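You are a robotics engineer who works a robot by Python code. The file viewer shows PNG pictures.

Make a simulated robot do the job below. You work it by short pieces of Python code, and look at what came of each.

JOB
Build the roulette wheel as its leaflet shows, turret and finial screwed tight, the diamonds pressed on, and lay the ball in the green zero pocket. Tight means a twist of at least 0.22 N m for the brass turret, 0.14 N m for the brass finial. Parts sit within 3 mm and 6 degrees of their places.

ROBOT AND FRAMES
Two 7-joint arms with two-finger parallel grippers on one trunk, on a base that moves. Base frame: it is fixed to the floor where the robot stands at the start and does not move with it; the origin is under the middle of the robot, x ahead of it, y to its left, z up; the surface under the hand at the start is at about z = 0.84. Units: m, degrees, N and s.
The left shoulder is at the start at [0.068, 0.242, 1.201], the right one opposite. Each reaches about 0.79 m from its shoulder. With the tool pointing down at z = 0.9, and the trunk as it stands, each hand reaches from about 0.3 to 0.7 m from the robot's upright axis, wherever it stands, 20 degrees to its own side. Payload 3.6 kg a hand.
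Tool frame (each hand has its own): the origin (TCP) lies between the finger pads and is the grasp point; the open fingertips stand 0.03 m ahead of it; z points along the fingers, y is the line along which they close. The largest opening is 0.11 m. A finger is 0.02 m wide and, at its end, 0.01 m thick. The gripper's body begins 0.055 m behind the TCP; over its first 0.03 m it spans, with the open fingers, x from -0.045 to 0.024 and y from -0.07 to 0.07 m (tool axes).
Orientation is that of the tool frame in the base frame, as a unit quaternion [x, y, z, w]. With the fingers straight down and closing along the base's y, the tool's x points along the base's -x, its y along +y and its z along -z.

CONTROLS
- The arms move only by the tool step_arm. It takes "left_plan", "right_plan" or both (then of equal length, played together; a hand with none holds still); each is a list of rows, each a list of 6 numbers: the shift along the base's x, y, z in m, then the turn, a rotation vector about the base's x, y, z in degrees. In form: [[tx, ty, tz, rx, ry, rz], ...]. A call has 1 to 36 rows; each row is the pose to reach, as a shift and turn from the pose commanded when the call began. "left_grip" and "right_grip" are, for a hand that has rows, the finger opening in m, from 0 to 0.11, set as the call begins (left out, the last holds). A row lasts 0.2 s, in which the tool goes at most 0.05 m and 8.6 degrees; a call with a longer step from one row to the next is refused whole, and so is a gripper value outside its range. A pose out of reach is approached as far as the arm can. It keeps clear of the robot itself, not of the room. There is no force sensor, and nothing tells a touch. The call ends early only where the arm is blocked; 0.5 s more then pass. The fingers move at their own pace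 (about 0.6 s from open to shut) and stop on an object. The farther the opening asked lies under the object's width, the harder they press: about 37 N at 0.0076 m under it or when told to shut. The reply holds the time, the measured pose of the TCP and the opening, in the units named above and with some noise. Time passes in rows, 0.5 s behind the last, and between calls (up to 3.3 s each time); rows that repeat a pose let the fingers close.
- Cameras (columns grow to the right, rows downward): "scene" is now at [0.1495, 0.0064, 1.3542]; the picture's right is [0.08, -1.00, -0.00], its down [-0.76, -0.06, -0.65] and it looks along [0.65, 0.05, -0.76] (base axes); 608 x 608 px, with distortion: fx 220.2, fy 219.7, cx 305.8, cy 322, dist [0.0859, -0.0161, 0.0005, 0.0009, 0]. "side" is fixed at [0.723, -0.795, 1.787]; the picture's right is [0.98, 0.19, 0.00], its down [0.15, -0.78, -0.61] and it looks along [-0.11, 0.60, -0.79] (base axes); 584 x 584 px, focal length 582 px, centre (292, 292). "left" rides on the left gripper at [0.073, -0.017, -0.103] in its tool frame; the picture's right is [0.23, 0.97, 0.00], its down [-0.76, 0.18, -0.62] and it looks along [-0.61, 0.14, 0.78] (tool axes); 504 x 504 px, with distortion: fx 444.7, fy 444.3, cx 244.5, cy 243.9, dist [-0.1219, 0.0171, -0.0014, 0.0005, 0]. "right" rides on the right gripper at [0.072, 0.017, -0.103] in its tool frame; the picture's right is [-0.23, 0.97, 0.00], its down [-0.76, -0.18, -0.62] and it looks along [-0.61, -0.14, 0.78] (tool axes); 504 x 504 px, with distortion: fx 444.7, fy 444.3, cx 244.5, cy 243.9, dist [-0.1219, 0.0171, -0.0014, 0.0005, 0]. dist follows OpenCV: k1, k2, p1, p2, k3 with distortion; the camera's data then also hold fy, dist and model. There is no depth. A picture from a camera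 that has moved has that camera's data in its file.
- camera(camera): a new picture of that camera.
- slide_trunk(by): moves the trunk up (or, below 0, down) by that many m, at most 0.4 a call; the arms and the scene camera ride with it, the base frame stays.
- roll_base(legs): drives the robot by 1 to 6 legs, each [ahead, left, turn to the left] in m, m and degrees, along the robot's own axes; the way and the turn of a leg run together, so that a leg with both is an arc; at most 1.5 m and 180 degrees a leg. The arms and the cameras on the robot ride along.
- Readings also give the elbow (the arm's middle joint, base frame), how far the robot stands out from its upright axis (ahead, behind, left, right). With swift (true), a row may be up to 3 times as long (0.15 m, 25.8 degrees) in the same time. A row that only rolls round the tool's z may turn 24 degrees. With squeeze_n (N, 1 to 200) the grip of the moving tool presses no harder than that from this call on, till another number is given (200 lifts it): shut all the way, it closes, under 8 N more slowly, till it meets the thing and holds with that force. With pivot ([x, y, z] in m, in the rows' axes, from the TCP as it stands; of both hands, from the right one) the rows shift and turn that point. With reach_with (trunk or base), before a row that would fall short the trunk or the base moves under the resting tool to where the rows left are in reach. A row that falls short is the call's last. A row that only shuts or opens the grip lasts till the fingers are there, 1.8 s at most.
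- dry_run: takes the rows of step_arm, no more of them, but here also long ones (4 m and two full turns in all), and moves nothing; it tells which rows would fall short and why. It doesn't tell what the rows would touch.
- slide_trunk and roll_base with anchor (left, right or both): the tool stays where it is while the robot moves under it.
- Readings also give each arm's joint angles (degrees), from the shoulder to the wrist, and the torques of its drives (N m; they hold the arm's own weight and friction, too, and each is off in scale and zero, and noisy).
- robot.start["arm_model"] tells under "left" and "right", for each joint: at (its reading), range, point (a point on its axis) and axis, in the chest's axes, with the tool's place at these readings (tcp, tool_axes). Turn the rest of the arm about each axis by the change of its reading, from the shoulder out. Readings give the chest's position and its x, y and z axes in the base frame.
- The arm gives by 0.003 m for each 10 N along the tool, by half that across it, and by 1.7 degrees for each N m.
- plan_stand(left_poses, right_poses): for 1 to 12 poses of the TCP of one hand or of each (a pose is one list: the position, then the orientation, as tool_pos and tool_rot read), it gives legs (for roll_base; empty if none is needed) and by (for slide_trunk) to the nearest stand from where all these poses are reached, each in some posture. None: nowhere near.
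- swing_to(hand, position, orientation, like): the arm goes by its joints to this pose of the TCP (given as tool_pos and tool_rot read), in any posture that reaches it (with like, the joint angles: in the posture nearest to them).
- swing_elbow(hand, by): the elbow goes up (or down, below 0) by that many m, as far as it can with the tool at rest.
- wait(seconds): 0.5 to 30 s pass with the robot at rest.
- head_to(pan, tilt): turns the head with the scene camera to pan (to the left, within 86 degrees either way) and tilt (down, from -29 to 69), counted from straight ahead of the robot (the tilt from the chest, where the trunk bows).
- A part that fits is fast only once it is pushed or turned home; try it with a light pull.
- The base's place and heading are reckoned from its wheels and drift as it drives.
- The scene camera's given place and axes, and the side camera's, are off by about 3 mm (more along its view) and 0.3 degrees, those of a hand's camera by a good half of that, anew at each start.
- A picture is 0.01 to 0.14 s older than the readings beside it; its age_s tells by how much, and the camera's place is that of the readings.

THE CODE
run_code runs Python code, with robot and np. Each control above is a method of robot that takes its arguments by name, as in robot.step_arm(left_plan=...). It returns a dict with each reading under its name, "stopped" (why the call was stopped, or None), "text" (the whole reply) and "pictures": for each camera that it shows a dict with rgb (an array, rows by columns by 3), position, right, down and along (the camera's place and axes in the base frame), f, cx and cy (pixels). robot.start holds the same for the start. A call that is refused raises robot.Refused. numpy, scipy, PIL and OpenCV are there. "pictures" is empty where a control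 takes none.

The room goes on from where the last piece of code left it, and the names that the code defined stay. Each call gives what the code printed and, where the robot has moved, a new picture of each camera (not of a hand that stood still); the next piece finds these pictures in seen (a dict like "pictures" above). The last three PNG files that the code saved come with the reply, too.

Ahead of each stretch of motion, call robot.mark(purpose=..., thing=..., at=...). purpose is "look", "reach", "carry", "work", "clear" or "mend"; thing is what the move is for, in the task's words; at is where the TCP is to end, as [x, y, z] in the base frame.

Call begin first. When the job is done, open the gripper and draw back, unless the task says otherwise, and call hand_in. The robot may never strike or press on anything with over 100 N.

Request:
begin()

```text
The code runs in /workdir/runs/start0.
t: 0.0
left_tool_pos: [0.3307, 0.1113, 1.2064]
left_tool_rot: [-0.001, 1.0, 0.0, 0.0]
left_gripper_width: 0.1101
left_joint angles: [140.8, 34.4, -97.4, 119.8, 163.5, -107.1, 116.6]
left_joint torques: [8.83, -1.11, 5.86, -3.72, 0.02, 0.02, -0.06]
left_elbow: [0.269, 0.3969, 1.3853]
right_tool_pos: [0.3972, -0.2601, 1.1477]
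right_tool_rot: [0.0, 1.0, 0.0, 0.0]
right_gripper_width: 0.1098
right_joint angles: [119.8, 58.8, -89.6, 118.6, -115.2, 126.6, -163.1]
right_joint torques: [10.62, -1.57, 6.67, -1.86, -0.09, -0.13, -0.03]
right_elbow: [0.2393, -0.4954, 1.2726]
trunk travel left (down, up): [-0.317, 0.446]
robot x, y, heading: [-0.001, -0.0023, -0.0]
stands out: [0.453, 0.27, 0.457, 0.558]
chest position: [0.05, -0.0003, 1.2045]
chest axes: [[0.9911, 0.0, -0.1331], [0.0, 1.0, 0.0001], [0.1331, -0.0001, 0.9911]]
head pan, tilt: [4.8, 49.5]
at 0 s; pictures: scene, right, left, side
```

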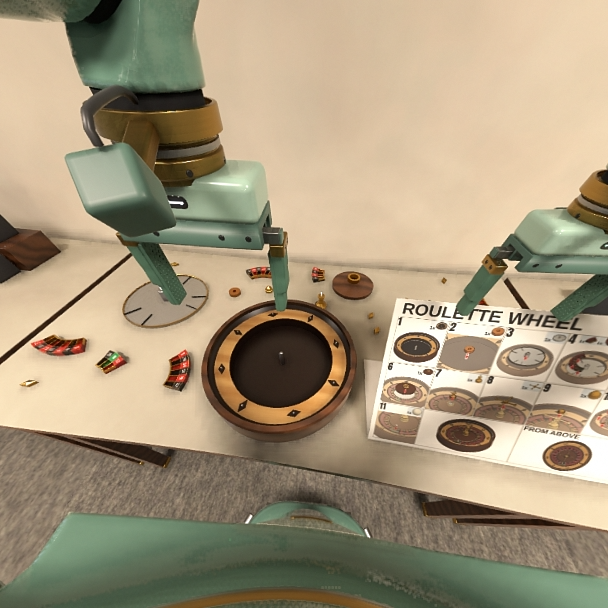

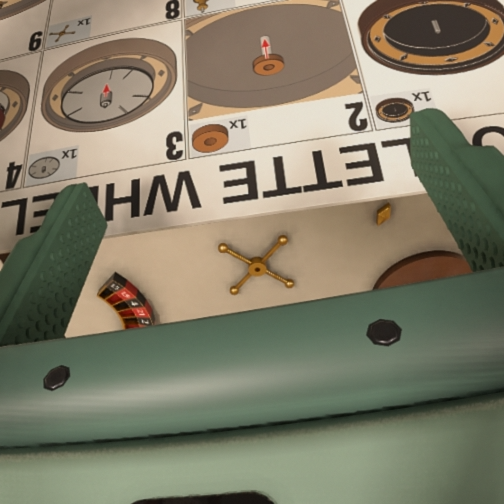

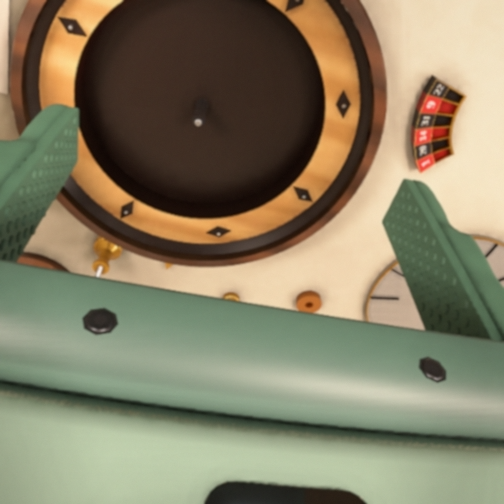

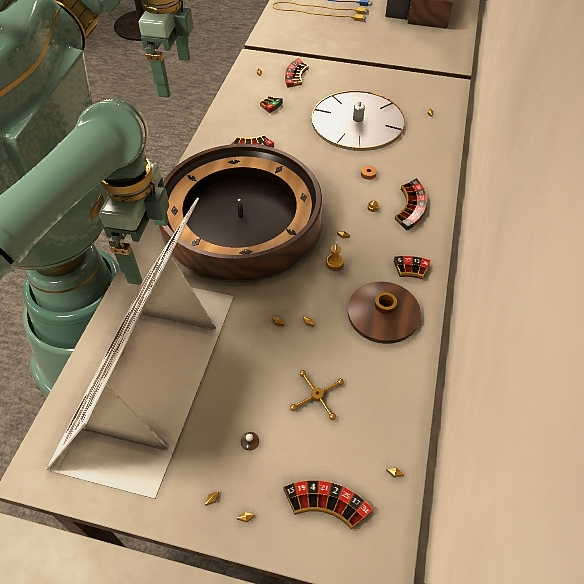

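```python
import cv2, json, os
from PIL import Image
S=robot.start
print(S.keys())
for k,v in S['pictures'].items():
    print(k,{a:(b if a!='rgb' else b.shape) for a,b in v.items()})
print(S['arm_model'])
def crop(p,x0,y0,x1,y1,s=4,name='c.png'):
    im=p['rgb'][y0:y1,x0:x1]
    im=cv2.resize(im,None,fx=s,fy=s,interpolation=cv2.INTER_CUBIC)
    Image.fromarray(im).save(name)
crop(S['pictures']['scene'],350,280,608,500,5,'a.png')
crop(S['pictures']['side'],150,30,480,310,4,'b.png')
crop(S['pictures']['side'],150,260,480,560,4,'c.png')
print(os.getcwd(), os.listdir('.'))
```

```text
dict_keys(['stopped', 'text', 't', 'left_tool_pos', 'left_tool_rot', 'left_gripper_width', 'left_joint angles', 'left_joint torques', 'left_elbow', 'right_tool_pos', 'right_tool_rot', 'right_gripper_width', 'right_joint angles', 'right_joint torques', 'right_elbow', 'trunk travel left (down, up)', 'robot x, y, heading', 'stands out', 'chest position', 'chest axes', 'head pan, tilt', 'pictures', 'arm_model'])
scene {'position': array([0.1495, 0.0064, 1.3542]), 'right': array([ 8.370e-02, -9.965e-01, -1.000e-04]), 'down': array([-0.7576, -0.0636, -0.6496]), 'along': array([ 0.6473,  0.0545, -0.7603]), 'f': 220.2, 'cx': 305.8, 'cy': 322.0, 'fy': 219.7, 'dist': array([ 0.0859, -0.0161,  0.0005,  0.0009,  0.    ]), 'model': 'radial', 'age_s': 0.032, 'rgb': (608, 608, 3)}
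right {'position': array([ 0.326 , -0.2424,  1.2511]), 'right': array([ 2.288e-01,  9.734e-01, -4.000e-04]), 'down': array([ 0.7616, -0.1788,  0.6229]), 'along': array([ 0.6063, -0.1428, -0.7823]), 'f': 444.7, 'cx': 244.5, 'cy': 243.9, 'fy': 444.3, 'dist': array([-0.1219,  0.0171, -0.0014,  0.0005,  0.    ]), 'model': 'radial', 'age_s': 0.036, 'rgb': (504, 504, 3)}
left {'position': array([0.2585, 0.093 , 1.3096]), 'right': array([-2.278e-01,  9.737e-01,  3.000e-04]), 'down': array([0.7609, 0.1778, 0.624 ]), 'along': array([ 0.6075,  0.1424, -0.7814]), 'f': 444.7, 'cx': 244.5, 'cy': 243.9, 'fy': 444.3, 'dist': array([-0.1219,  0.0171, -0.0014,  0.0005,  0.    ]), 'model': 'radial', 'age_s': 0.035, 'rgb': (504, 504, 3)}
side {'position': array([ 0.723, -0.795,  1.787]), 'right': array([0.9826, 0.1856, 0.    ]), 'down': array([ 0.1474, -0.7804, -0.6077]), 'along': array([-0.1128,  0.5972, -0.7942]), 'f': 581.5, 'cx': 292.0, 'cy': 292.0, 'age_s': 0.115, 'rgb': (584, 584, 3)}
{'left': {'at': [140.84, 34.43, -97.42, 119.84, 163.45, -107.07, 116.57], 'range': [[-66.0, 170.0], [-23.0, 147.0], [-147.0, 147.0], [2.0, 144.0], [-164.0, 164.0], [-164.0, 164.0], [-172.0, 172.0]], 'point': [[0.0194, 0.1738, 0.0002], [0.0194, 0.2418, 0.0002], [0.0681, 0.2947, 0.0601], [0.1951, 0.3944, 0.2101], [0.2273, 0.3055, 0.2303], [0.2536, 0.1114, 0.228], [0.261, 0.1114, 0.1735]], 'axis': [[0.0, -1.0, 0.0001], [-0.7756, 0.0001, 0.6312], [-0.5206, -0.5654, -0.6397], [0.7231, 0.1064, -0.6825], [-0.1347, 0.9908, 0.0118], [-0.8347, 0.3867, 0.3922], [-0.1334, 0.0004, 0.9911]], 'slides': [False, False, False, False, False, False, False], 'tcp': [0.279, 0.1114, 0.0397], 'tool_axes': [[-0.9911, -0.001, -0.1334], [-0.001, 1.0, -0.0005], [0.1334, -0.0004, -0.9911]]}, 'right': {'at': [119.81, 58.83, -89.58,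 118.59, -115.18, 126.56, -163.08], 'range': [[-66.0, 170.0], [-23.0, 147.0], [-147.0, 147.0], [2.0, 144.0], [-164.0, 164.0], [-164.0, 164.0], [-172.0, 172.0]], 'point': [[0.0194, -0.1736, 0.0002], [0.0194, -0.2416, 0.0002], [0.0614, -0.3217, 0.0243], [0.181, -0.4935, 0.0932], [0.2428, -0.4285, 0.1294], [0.3277, -0.2594, 0.1796], [0.335, -0.2594, 0.125]], 'axis': [[0.0, -1.0, 0.0001], [0.4975, -0.0001, -0.8675], [0.449, -0.8556, 0.2576], [-0.5029, -0.0037, 0.8643], [0.4337, 0.8639, 0.2561], [-0.1837, 0.8281, -0.5296], [0.1329, -0.0004, -0.9911]], 'slides': [False, False, False, False, False, False, False], 'tcp': [0.353, -0.2594, -0.0088], 'tool_axes': [[-0.9911, -0.0004, -0.1329], [-0.0003, 1.0, -0.0004], [0.1329, -0.0004, -0.9911]]}}
/workdir/runs/start0 ['now.json', '.link', '.new', 'a.png', '.mark', 'c.png', '.shown', 'printed.txt', 'pics', 'b.png']
at 0 s; pictures: a.png, b.png, c.png
```

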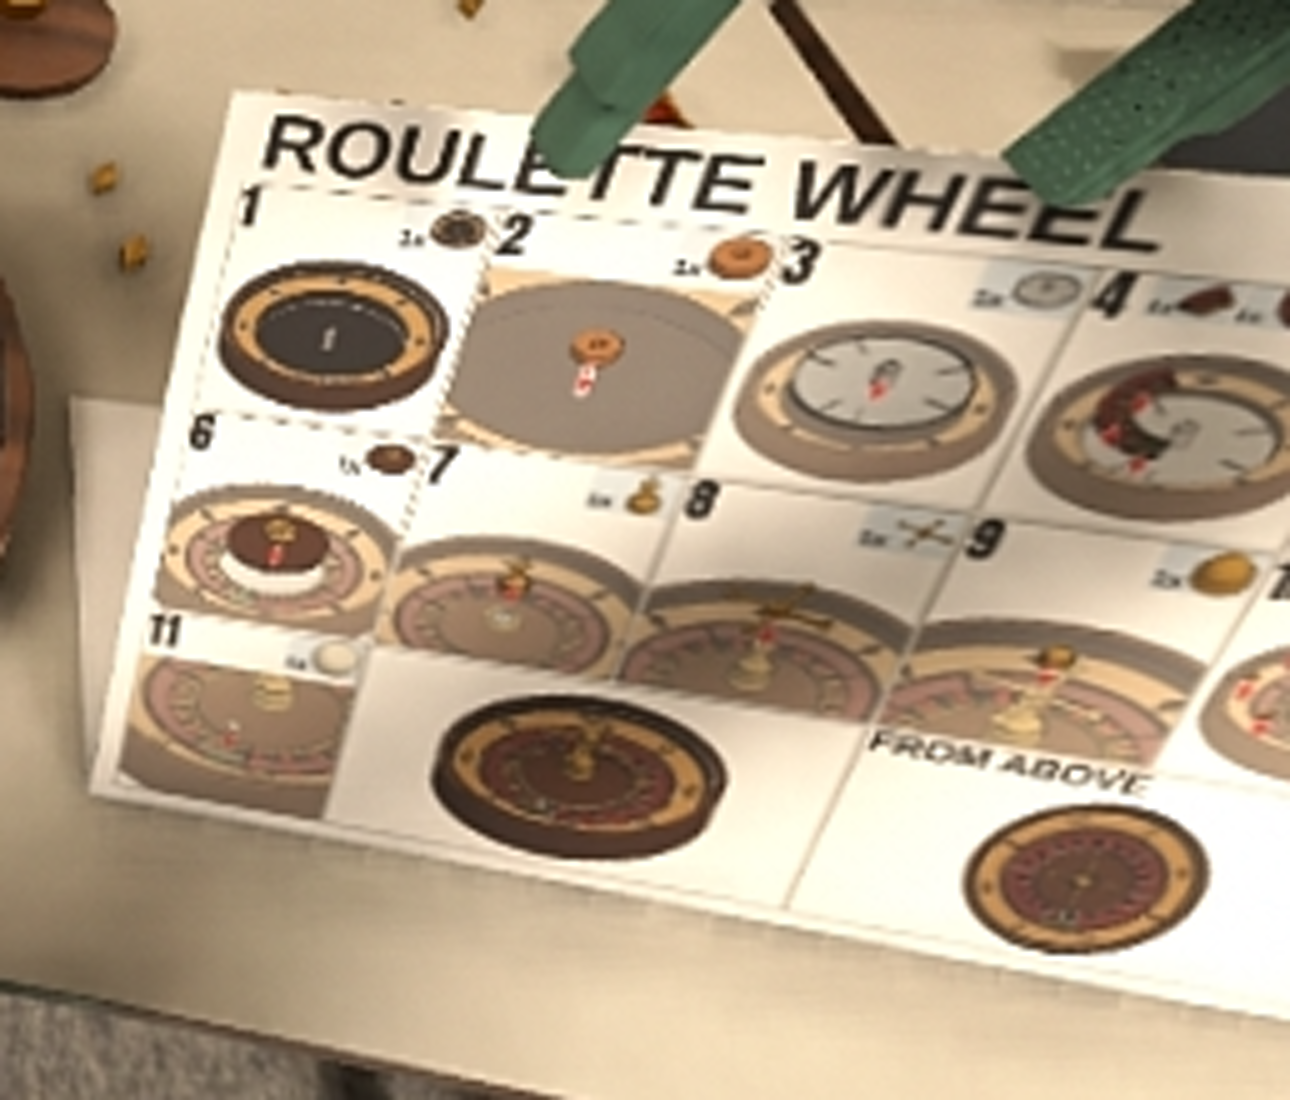

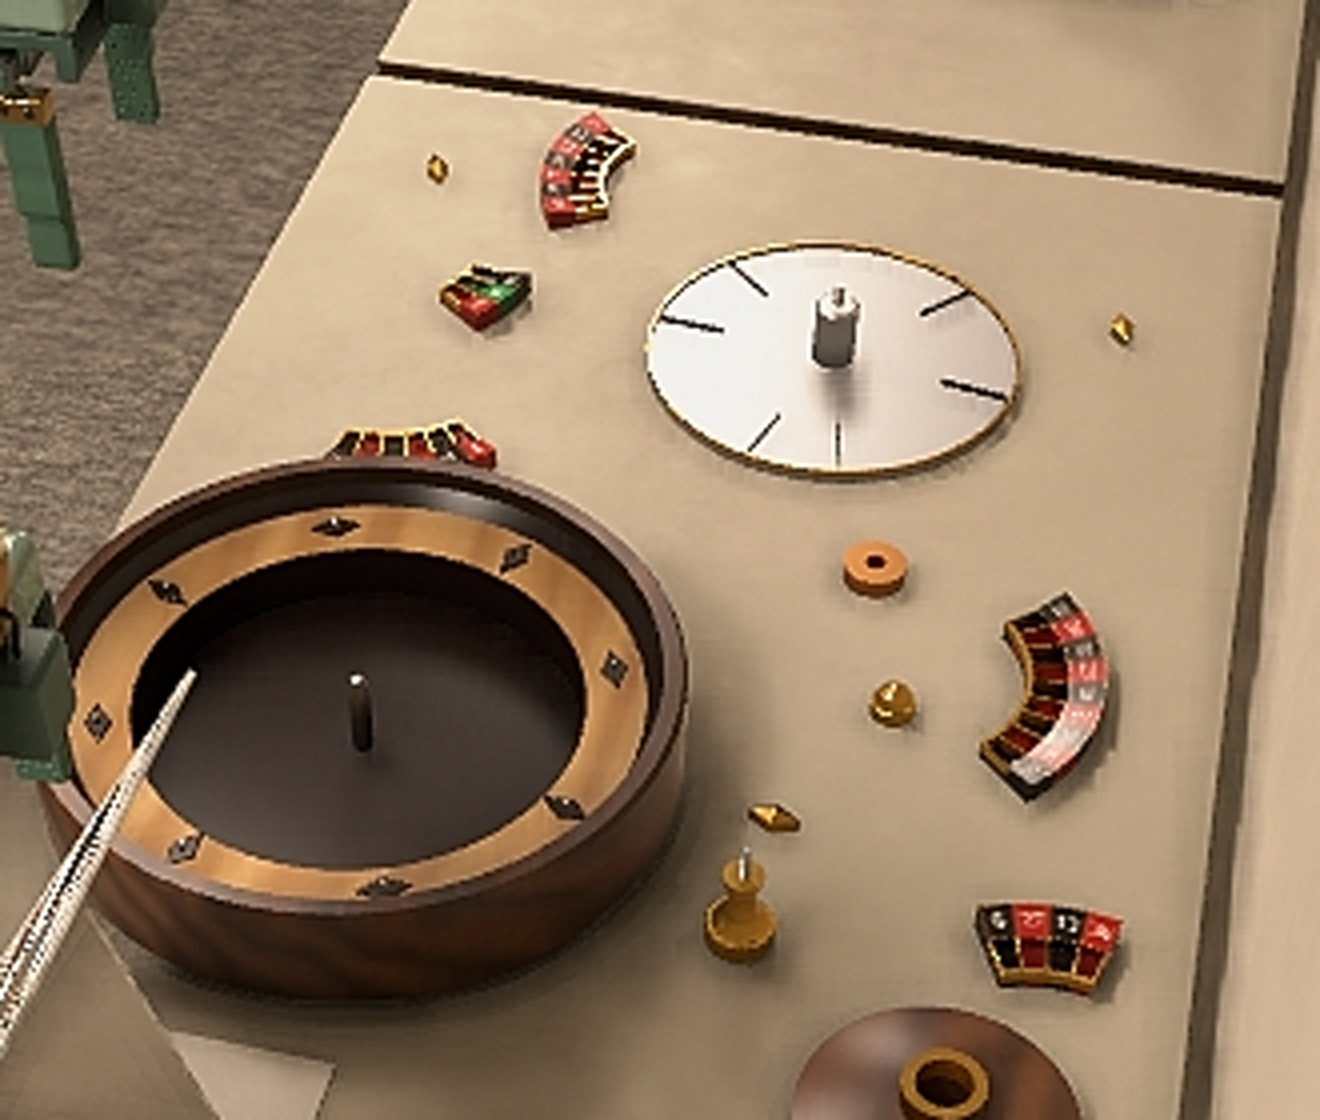

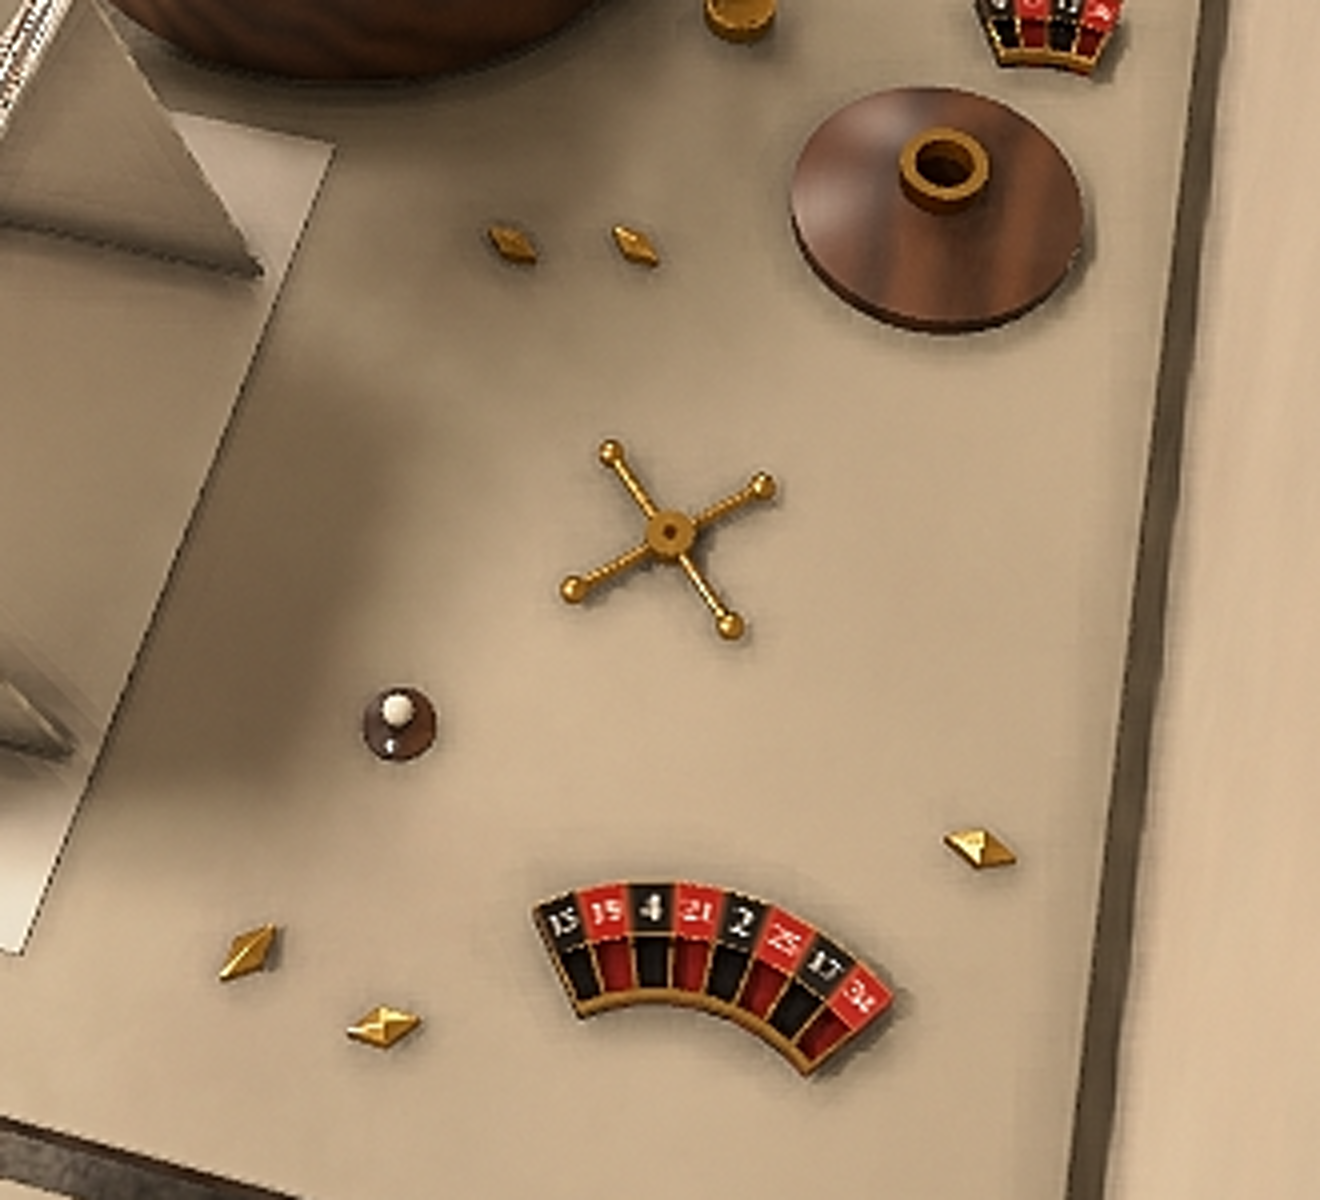

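```python
robot.mark(purpose="look", thing="leaflet", at=[0.3972,-0.2601,1.1477])
r=robot.head_to(pan=-42,tilt=50)
print(r['text'])
P_leaf=r['pictures']['scene'] if 'scene' in r['pictures'] else robot.camera(camera='scene')['pictures']['scene']
print({a:b for a,b in P_leaf.items() if a!='rgb'})
```

```text
t: 1.5
left_tool_pos: [0.3306, 0.1113, 1.2064]
left_tool_rot: [-0.001, 1.0, 0.0, 0.0]
left_gripper_width: 0.1101
left_joint angles: [140.8, 34.4, -97.4, 119.8, 163.5, -107.1, 116.6]
left_joint torques: [8.77, -0.96, 5.87, -3.54, -0.02, 0.06, -0.05]
left_elbow: [0.269, 0.3969, 1.3853]
right_tool_pos: [0.3972, -0.2601, 1.1477]
right_tool_rot: [0.0, 1.0, 0.0, 0.0]
right_gripper_width: 0.1098
right_joint angles: [119.8, 58.8, -89.6, 118.6, -115.2, 126.6, -163.1]
right_joint torques: [10.46, -1.75, 6.84, -1.84, -0.08, -0.11, 0.0]
right_elbow: [0.2393, -0.4954, 1.2726]
trunk travel left (down, up): [-0.317, 0.446]
robot x, y, heading: [-0.001, -0.0023, -0.0]
stands out: [0.453, 0.27, 0.457, 0.558]
chest position: [0.05, -0.0003, 1.2045]
chest axes: [[0.9911, 0.0, -0.1331], [0.0, 1.0, 0.0001], [0.1331, -0.0001, 0.9911]]
head pan, tilt: [-41.8, 50.0]
{'position': array([ 0.1296, -0.0515,  1.3534]), 'right': array([-6.671e-01, -7.449e-01,  2.000e-04]), 'down': array([-0.5712,  0.5114, -0.642 ]), 'along': array([ 0.4782, -0.4285, -0.7667]), 'f': 220.2, 'cx': 305.8, 'cy': 322.0, 'fy': 219.7, 'dist': array([ 0.0859, -0.0161,  0.0005,  0.0009,  0.    ]), 'model': 'radial', 'age_s': 0.036}
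at 2 s; pictures: scene, side
```

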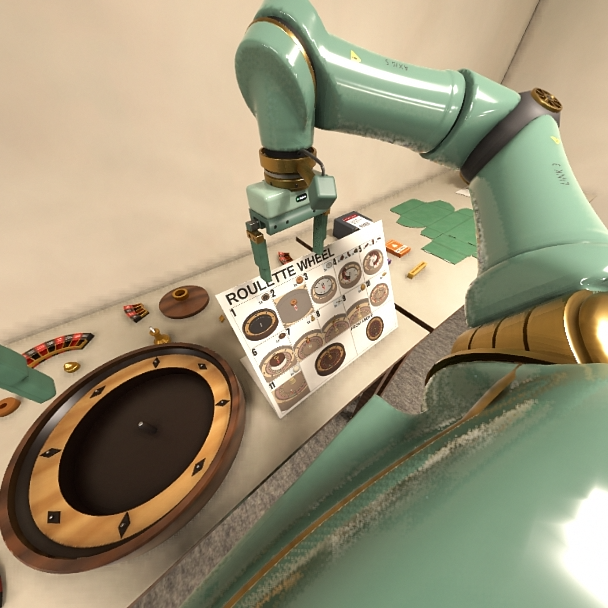

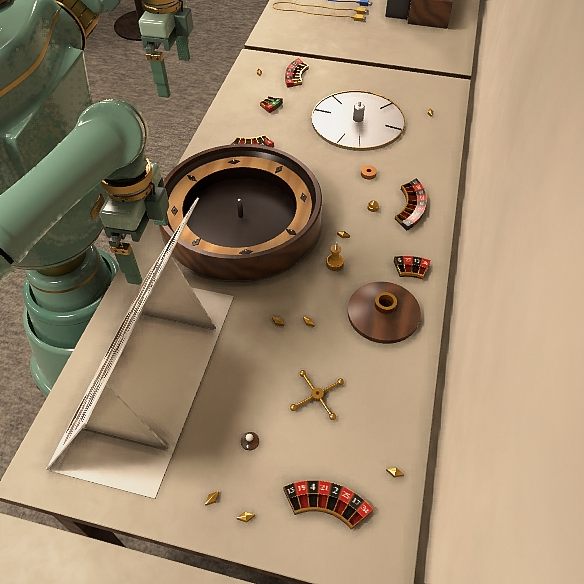

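```python
def cam(name):
    r=robot.camera(camera=name)
    return r['pictures'][name]
def avg(name,n=6):
    ps=[cam(name) for i in range(n)]
    p=dict(ps[0]); p['rgb']=np.clip(np.mean([q['rgb'].astype(float) for q in ps],0)+.5,0,255).astype(np.uint8)
    for k in ['position','right','down','along']:
        p[k]=np.mean([q[k] for q in ps],0)
    return p
P_leaf=avg('scene',8)
crop(P_leaf,205,215,410,425,6,'a.png')
R0=avg('right',6); L0=avg('left',6); SD0=avg('side',8)
Image.fromarray(cv2.resize(R0['rgb'][::-1,::-1],None,fx=2.5,fy=2.5,interpolation=cv2.INTER_CUBIC)).save('b.png')
Image.fromarray(cv2.resize(L0['rgb'][::-1,::-1],None,fx=2.5,fy=2.5,interpolation=cv2.INTER_CUBIC)).save('c.png')
```

```text
at 2 s; pictures: a.png, b.png, c.png
```

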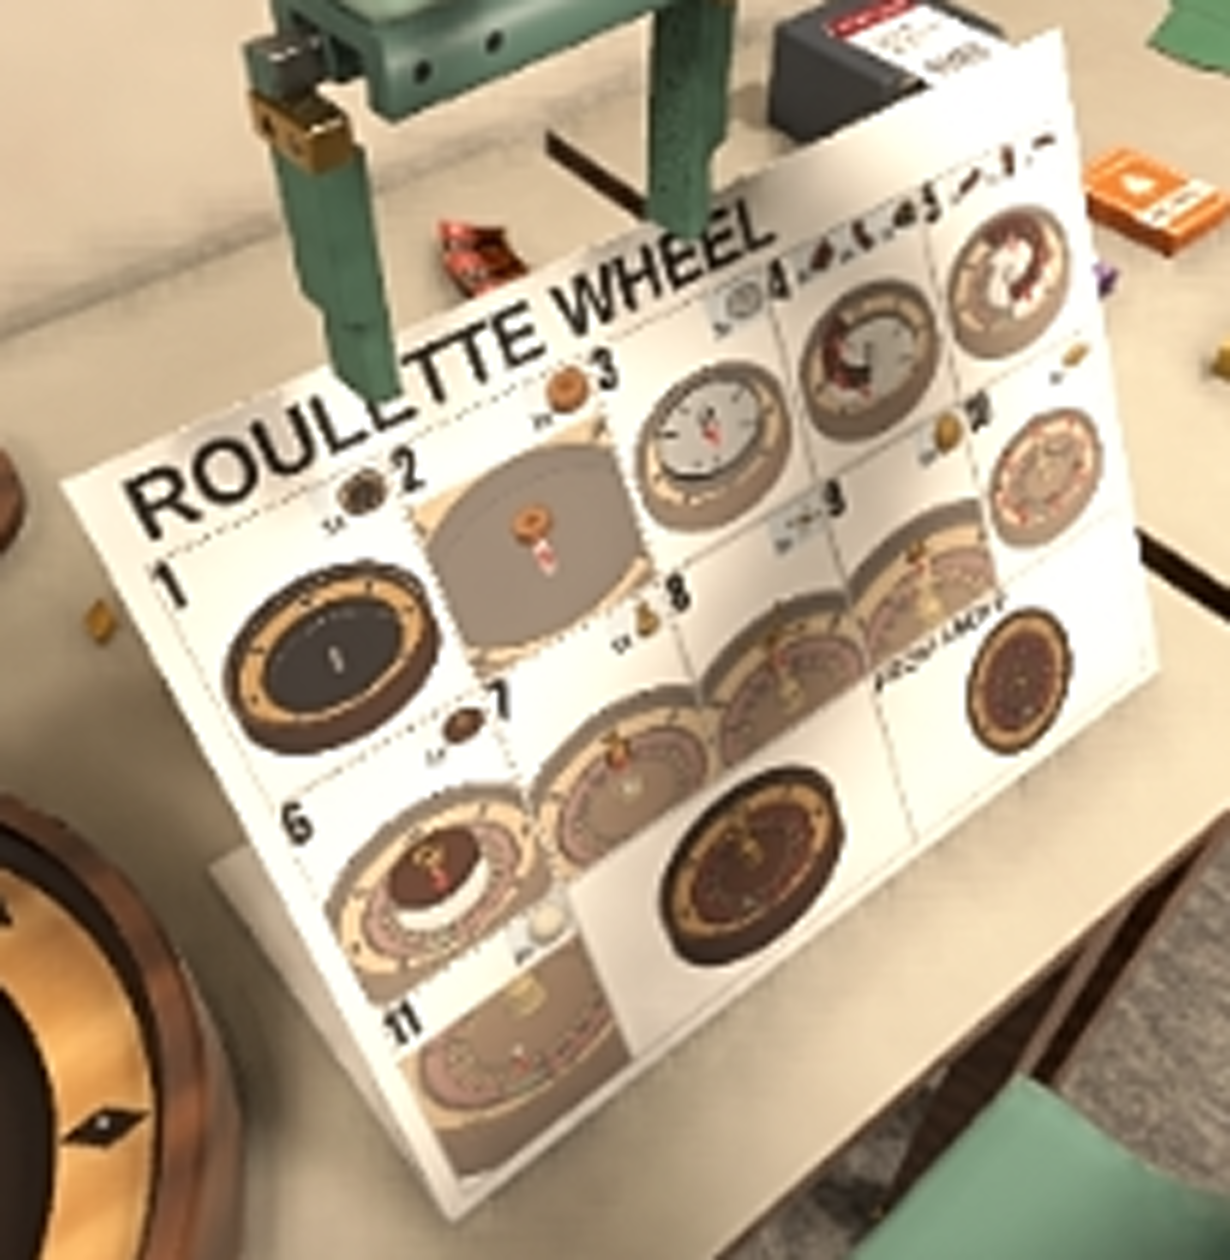

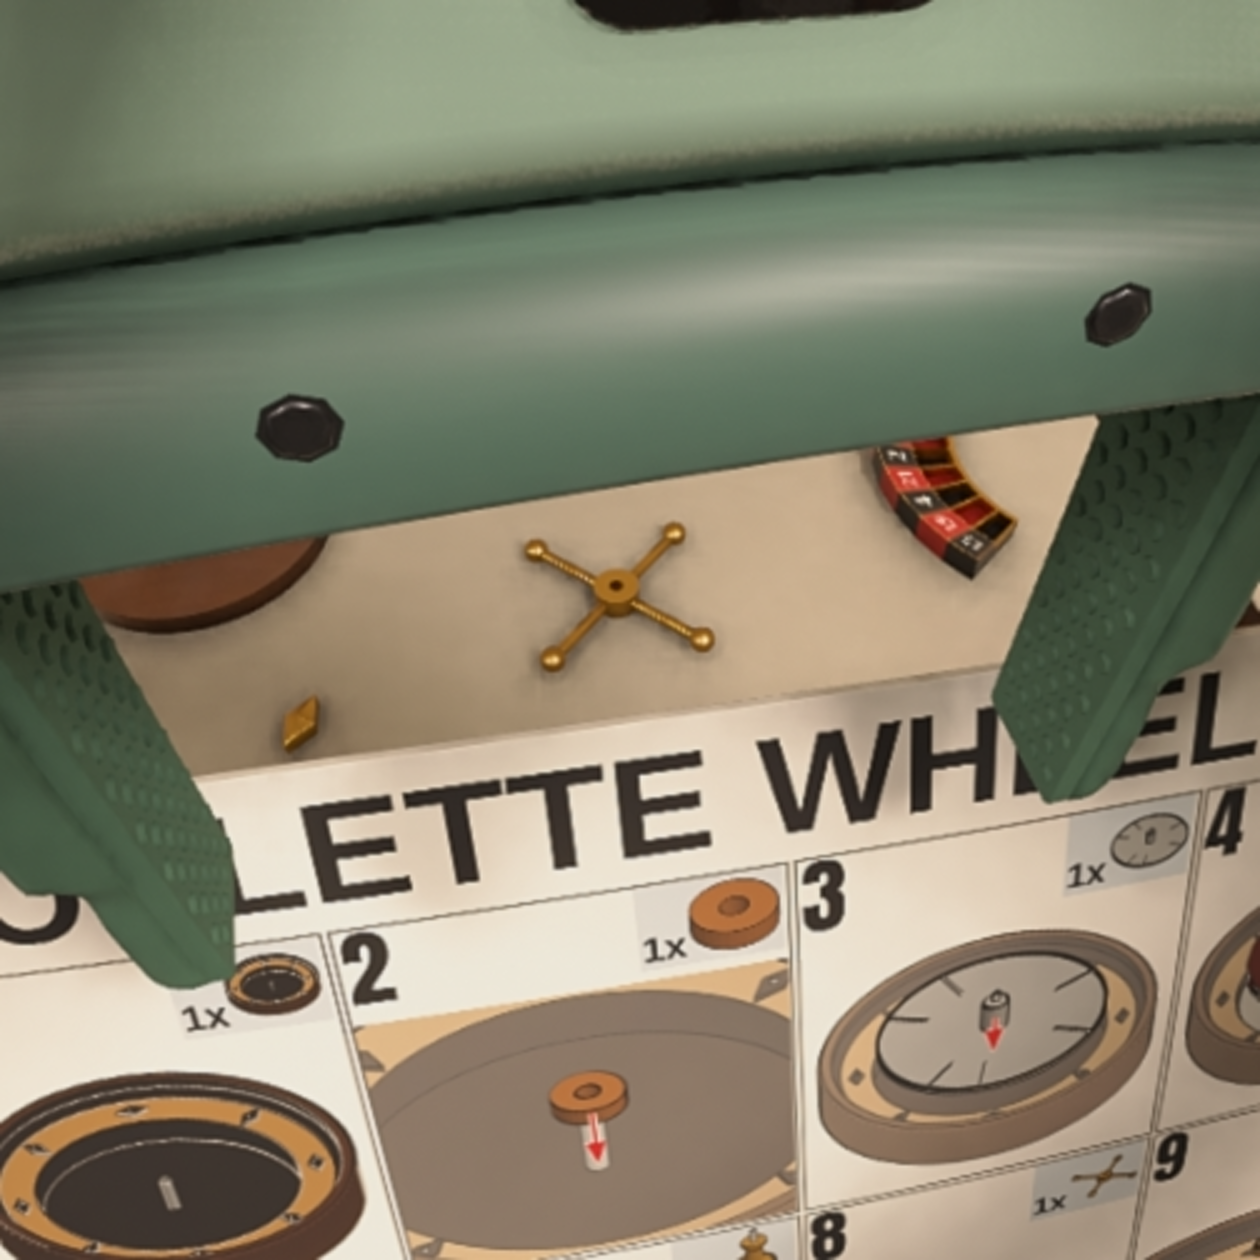

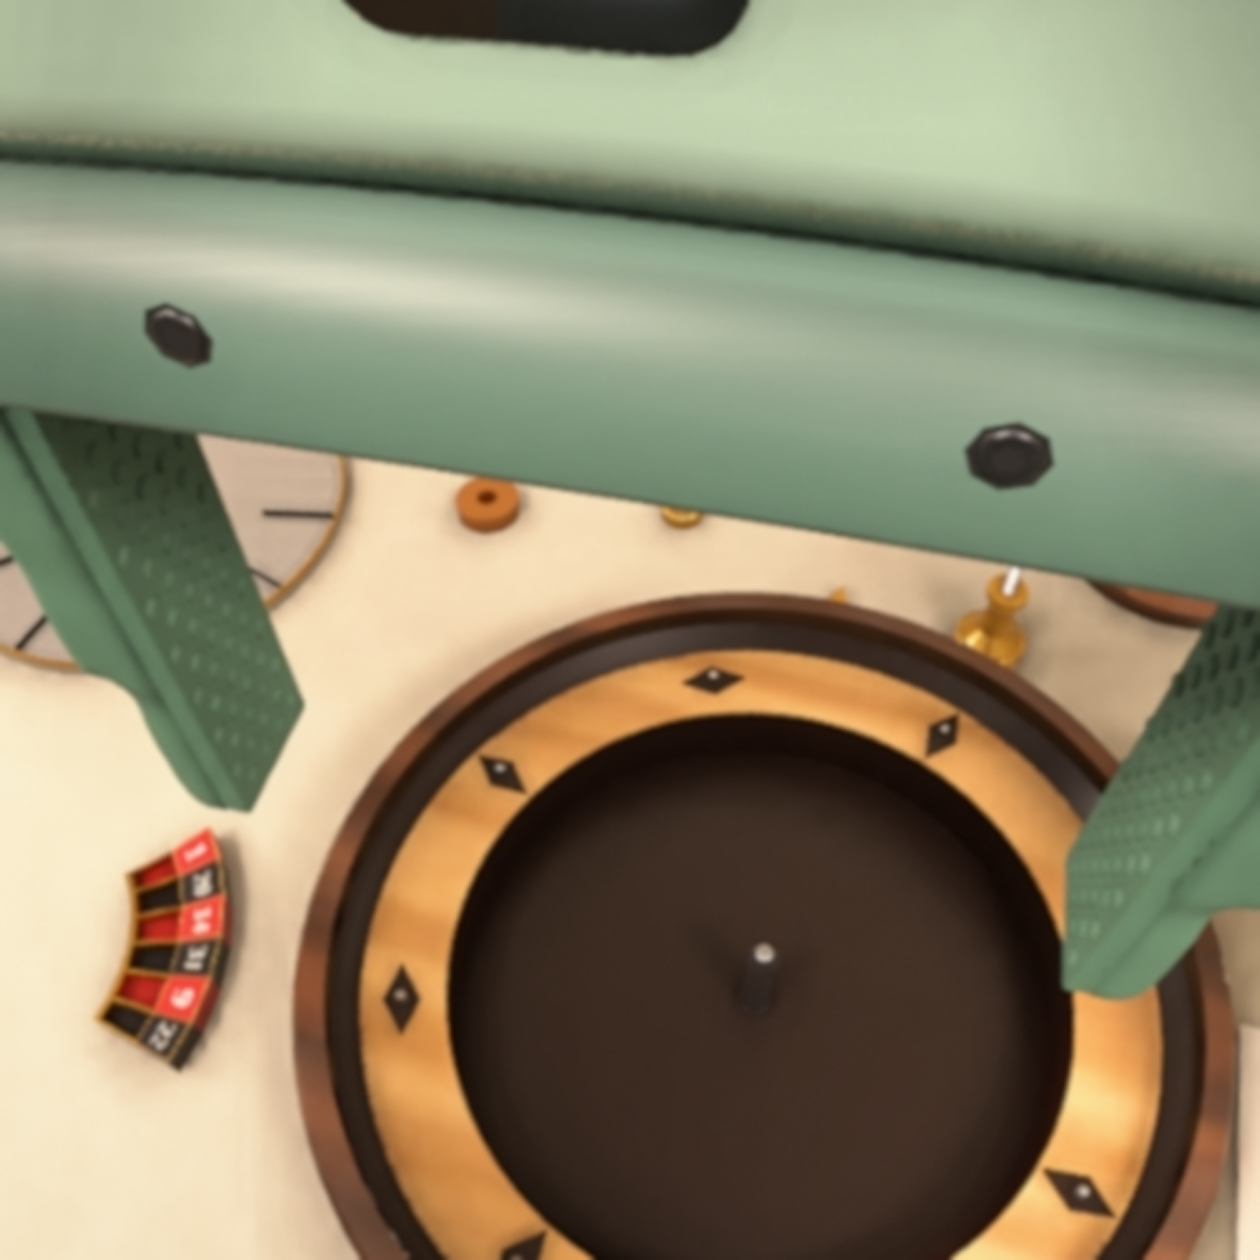

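```python
from scipy.spatial.transform import Rotation as Rot
from scipy.optimize import least_squares
np.set_printoptions(precision=4,suppress=True,linewidth=150)
def camK(p):
    return np.array([[p['f'],0,p['cx']],[0,p.get('fy',p['f']),p['cy']],[0,0,1.]]), np.array(p.get('dist',np.zeros(5)),float)
def camR(p):
    M=np.array([p['right'],p['down'],p['along']],float)
    u,s,vt=np.linalg.svd(M); return u@vt
def proj(p,X):
    X=np.asarray(X,float); sh=X.shape[:-1]
    Y=(X.reshape(-1,3)-p['position'])@camR(p).T
    K,d=camK(p)
    x=Y[:,0]/Y[:,2]; y=Y[:,1]/Y[:,2]; r2=x*x+y*y
    r2=np.minimum(r2,3.5)
    k=1+d[0]*r2+d[1]*r2*r2
    xd=x*k+2*d[2]*x*y+d[3]*(r2+2*x*x); yd=y*k+d[2]*(r2+2*y*y)+2*d[3]*x*y
    return np.stack([K[0,0]*xd+K[0,2],K[1,1]*yd+K[1,2]],-1).reshape(sh+(2,))
def ray(p,uv):
    K,d=camK(p)
    n=cv2.undistortPointsIter(np.array(uv,float).reshape(-1,1,2),K,d,None,None,(3,50,1e-10)).reshape(-1,2)
    v=np.c_[n,np.ones(len(n))]@camR(p)
    v/=np.linalg.norm(v,axis=1)[:,None]
    return v[0] if np.ndim(uv)==1 else v
def onz(p,uv,z):
    v=ray(p,uv)
    t=(z-p['position'][2])/v[...,2]
    return p['position']+v*np.asarray(t)[...,None]
def tri(obs):
    A=np.zeros((3,3));b=np.zeros(3)
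    for p,uv in obs:
        v=ray(p,uv);M=np.eye(3)-np.outer(v,v);A+=M;b+=M@p['position']
    X=np.linalg.solve(A,b)
    return X,[np.round(proj(p,X)-uv,2) for p,uv in obs]
def ortho(p,c,half,z,res=0.0005,name=None,grid=0.01,gain=1.0):
    # picture: up = +x, left = +y
    if np.isscalar(half): half=(half,half)
    nx=int(2*half[0]/res); ny=int(2*half[1]/res)
    xs=c[0]+half[0]-(np.arange(nx)+.5)*res; ys=c[1]+half[1]-(np.arange(ny)+.5)*res
    X=np.stack(np.meshgrid(xs,ys,indexing='ij'),-1); X=np.concatenate([X,np.full((nx,ny,1),z)],-1)
    uv=proj(p,X).astype(np.float32)
    im=cv2.remap(p['rgb'],uv[...,0],uv[...,1],cv2.INTER_CUBIC)
    if gain!=1: im=(255*(im/255.)**(1/gain)).astype(np.uint8)
    im=np.ascontiguousarray(im)
    if grid:
        for gx in np.arange(np.ceil((c[0]-half[0])/grid),np.floor((c[0]+half[0])/grid)+1)*grid:
            r=int((c[0]+half[0]-gx)/res); cv2.putText(im,'%.3f'%gx,(2,r+4),0,0.4,(0,0,255),1)
            for gy in np.arange(np.ceil((c[1]-half[1])/grid),np.floor((c[1]+half[1])/grid)+1)*grid:
                cc=int((c[1]+half[1]-gy)/res); cv2.circle(im,(cc,r),1,(0,0,255),-1)
        for gy in np.arange(np.ceil((c[1]-half[1])/grid),np.floor((c[1]+half[1])/grid)+1)*grid:
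            cc=int((c[1]+half[1]-gy)/res); cv2.putText(im,'%.3f'%gy,(cc-20,12),0,0.4,(0,0,255),1)
    if name: Image.fromarray(im).save(name)
    return im
SC0=S['pictures']['scene']
# spindle tip
print('spindle',tri([(SD0,(150+357.5/4-.5,30+680/4-.5)),(L0,(198.3,121.8)),(SC0,(281,353))]))
print('washer top',tri([(SD0,(150+875.5/4-.5,30+562/4-.5)),(L0,(503.5-487/2.5,503.5-497/2.5))]))
print('cross top',tri([(SD0,(150+669.5/4-.5,260+531/4-.5)),(R0,(503.5-617/2.5,503.5-585/2.5))]))
print('diamond',tri([(SD0,(150+635/4-.5,260+246/4-.5)),(R0,(503.5-301/2.5,503.5-722/2.5))]))
```

```text
spindle (array([0.4352, 0.0909, 0.9049]), [array([-1.4 ,  1.41]), array([ 2.15, -1.02]), array([-0.24, -1.96])])
washer top (array([0.7016, 0.295 , 0.8587]), [array([-0.59,  0.9 ]), array([0.84, 1.49])])
cross top (array([ 0.6753, -0.3085,  0.8553]), [array([-0.5 ,  0.55]), array([0.94, 0.57])])
diamond (array([ 0.6338, -0.1552,  0.8487]), [array([-0.37,  0.56]), array([1.06, 0.56])])
at 2 s; pictures: none, as the robot has not moved
```

```python
ortho(SD0,(0.56,0.3),(0.32,0.36),0.845,res=0.0006,name='a.png',grid=0.05)
ortho(SD0,(0.56,-0.3),(0.32,0.36),0.845,res=0.0006,name='b.png',grid=0.05)
ortho(SC0,(0.56,0.3),(0.32,0.42),0.845,res=0.0007,name='c.png',grid=0.05)
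```

```text
at 2 s; pictures: a.png, b.png, c.png
```

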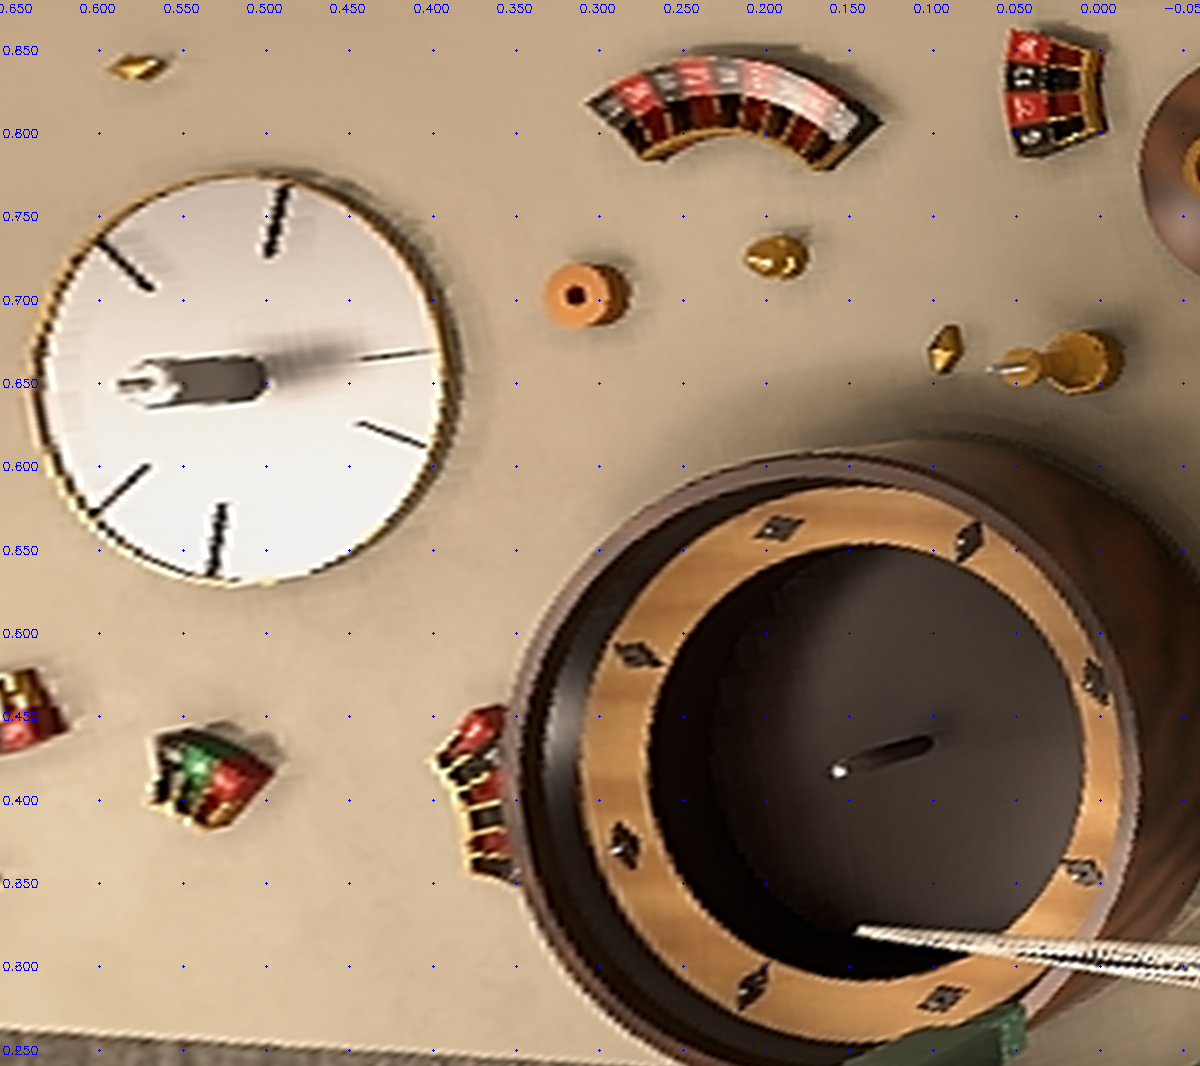

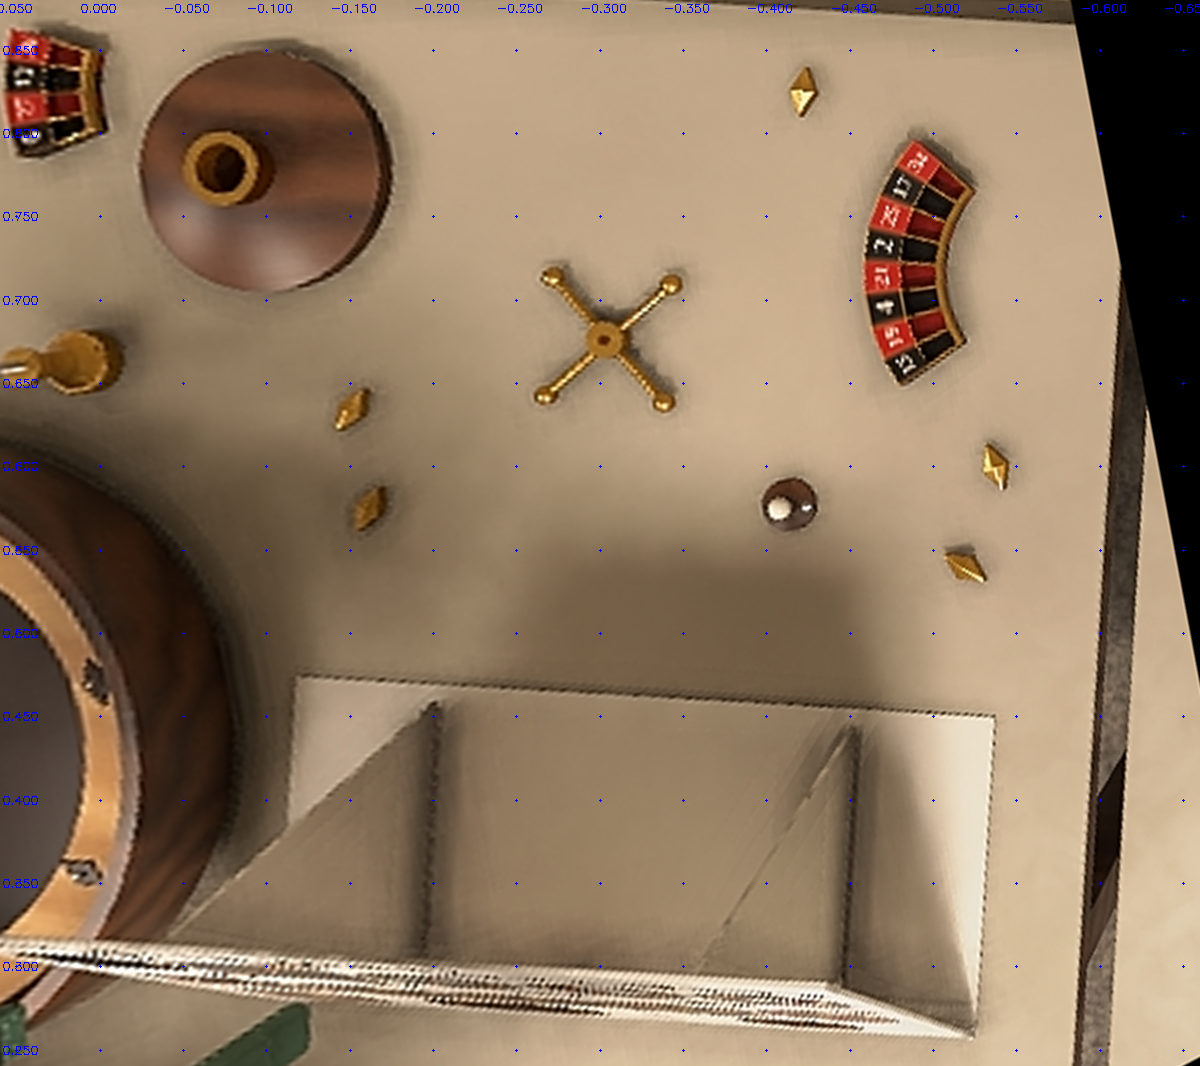

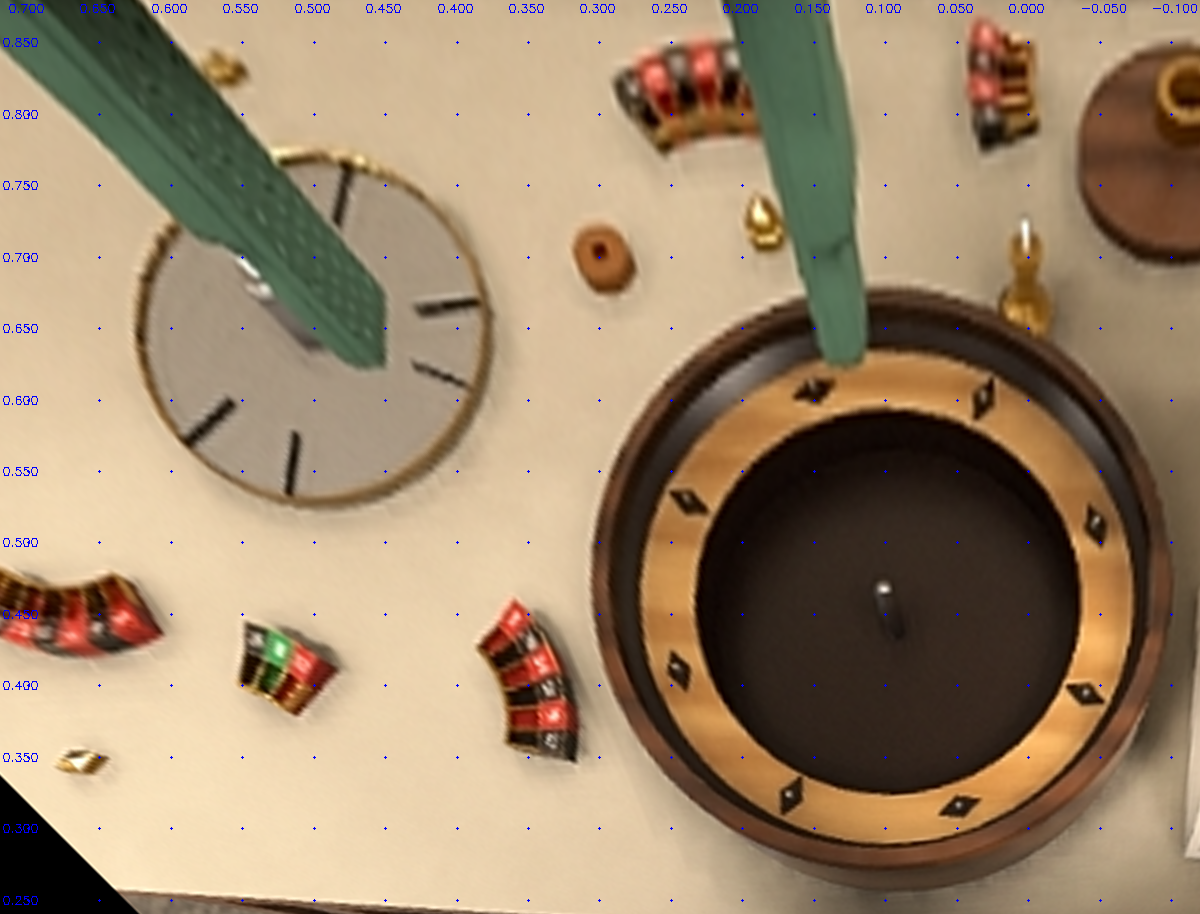

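```python
def Rdown(yaw,tilt=0,tiltdir=None):
    # yaw: turn about base z from the start orientation. tilt: fingers lean toward heading tiltdir (deg)
    R=Rot.from_euler('z',yaw,degrees=True)*Rot.from_quat([0,1,0,0])
    if tilt:
        a=np.radians(yaw if tiltdir is None else tiltdir)
        ax=np.array([np.sin(a),-np.cos(a),0])
        R=Rot.from_rotvec(ax*np.radians(tilt))*R
    return R
print(Rdown(0,20).apply([0,0,1]))
def pose7(p,R): return [float(x) for x in p]+[float(x) for x in R.as_quat()]
items={'washer':('left',0.70,0.295,0),'rotor':('left',0.652,0.50,0),'S3':('left',0.41,0.52,0),'S8':('right',0.72,-0.49,0),'S4':('right',0.825,0.02,0),'S4l':('left',0.825,0.02,0),
'S9':('left',0.82,0.21,90),'S6':('left',0.40,0.345,0),'S7':('left',0.445,0.67,90),'cone':('right',0.775,-0.10,0),'turret':('right',0.66,0,0),'cross':('right',0.676,-0.308,0),'finial':('left',0.725,0.185,0),
'd1':('left',0.84,0.57,90),'d2':('left',0.345,0.66,90),'d3':('left',0.67,0.087,0),'d4':('right',0.635,-0.155,0),'d6':('right',0.825,-0.425,0),'d7':('right',0.60,-0.54,0),'bowlL':('left',0.435,0.091,0),'bowlR':('right',0.435,0.091,0)}
for k,(h,x,y,yaw) in items.items():
    r=robot.plan_stand(**{h+'_poses':[pose7([x,y,0.872 if 'bowl' not in k else 0.92],Rdown(yaw))]})
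    print(k,r['text'] if isinstance(r,dict) else r)
```

```text
[ 0.342   0.     -0.9397]
washer legs: [[0.075, 0.0, 0.0], [0.0, 0.0, -30.0]]
by: 0.0
rotor legs: [[0.15, 0.3, 0.0]]
by: 0.0
S3 legs: []
by: 0.0
S8 legs: [[0.075, -0.225, 0.0], [0.0, 0.0, 30.0]]
by: 0.0
S4 legs: [[0.075, 0.075, 0.0], [0.0, 0.0, 60.0]]
by: 0.0
S4l legs: [[0.075, 0.0, 0.0], [0.0, 0.0, -60.0]]
by: 0.0
S9 legs: [[0.075, 0.075, 0.0], [0.0, 0.0, -60.0]]
by: 0.0
S6 legs: []
by: 0.0
S7 legs: [[0.075, 0.075, 0.0]]
by: 0.0
cone legs: [[0.075, 0.0, 0.0], [0.0, 0.0, 60.0]]
by: 0.0
turret legs: [[0.0, 0.0, 30.0]]
by: -0.1
cross legs: [[0.075, 0.0, 0.0], [0.0, 0.0, 30.0]]
by: 0.0
finial legs: [[0.075, 0.0, 0.0], [0.0, 0.0, -30.0]]
by: 0.0
d1 legs: [[0.15, 0.375, 0.0], [0.0, 0.0, -30.0]]
by: 0.0
d2 legs: []
by: -0.1
d3 legs: [[0.0, 0.0, -30.0]]
by: -0.1
d4 legs: []
by: -0.3
d6 legs: [[0.075, -0.225, 0.0], [0.0, 0.0, 60.0]]
by: 0.0
d7 legs: [[0.075, -0.225, 0.0]]
by: 0.0
bowlL legs: []
by: 0.0
bowlR legs: [[0.075, 0.0, 0.0]]
by: 0.0
at 2 s; pictures: scene, side
```

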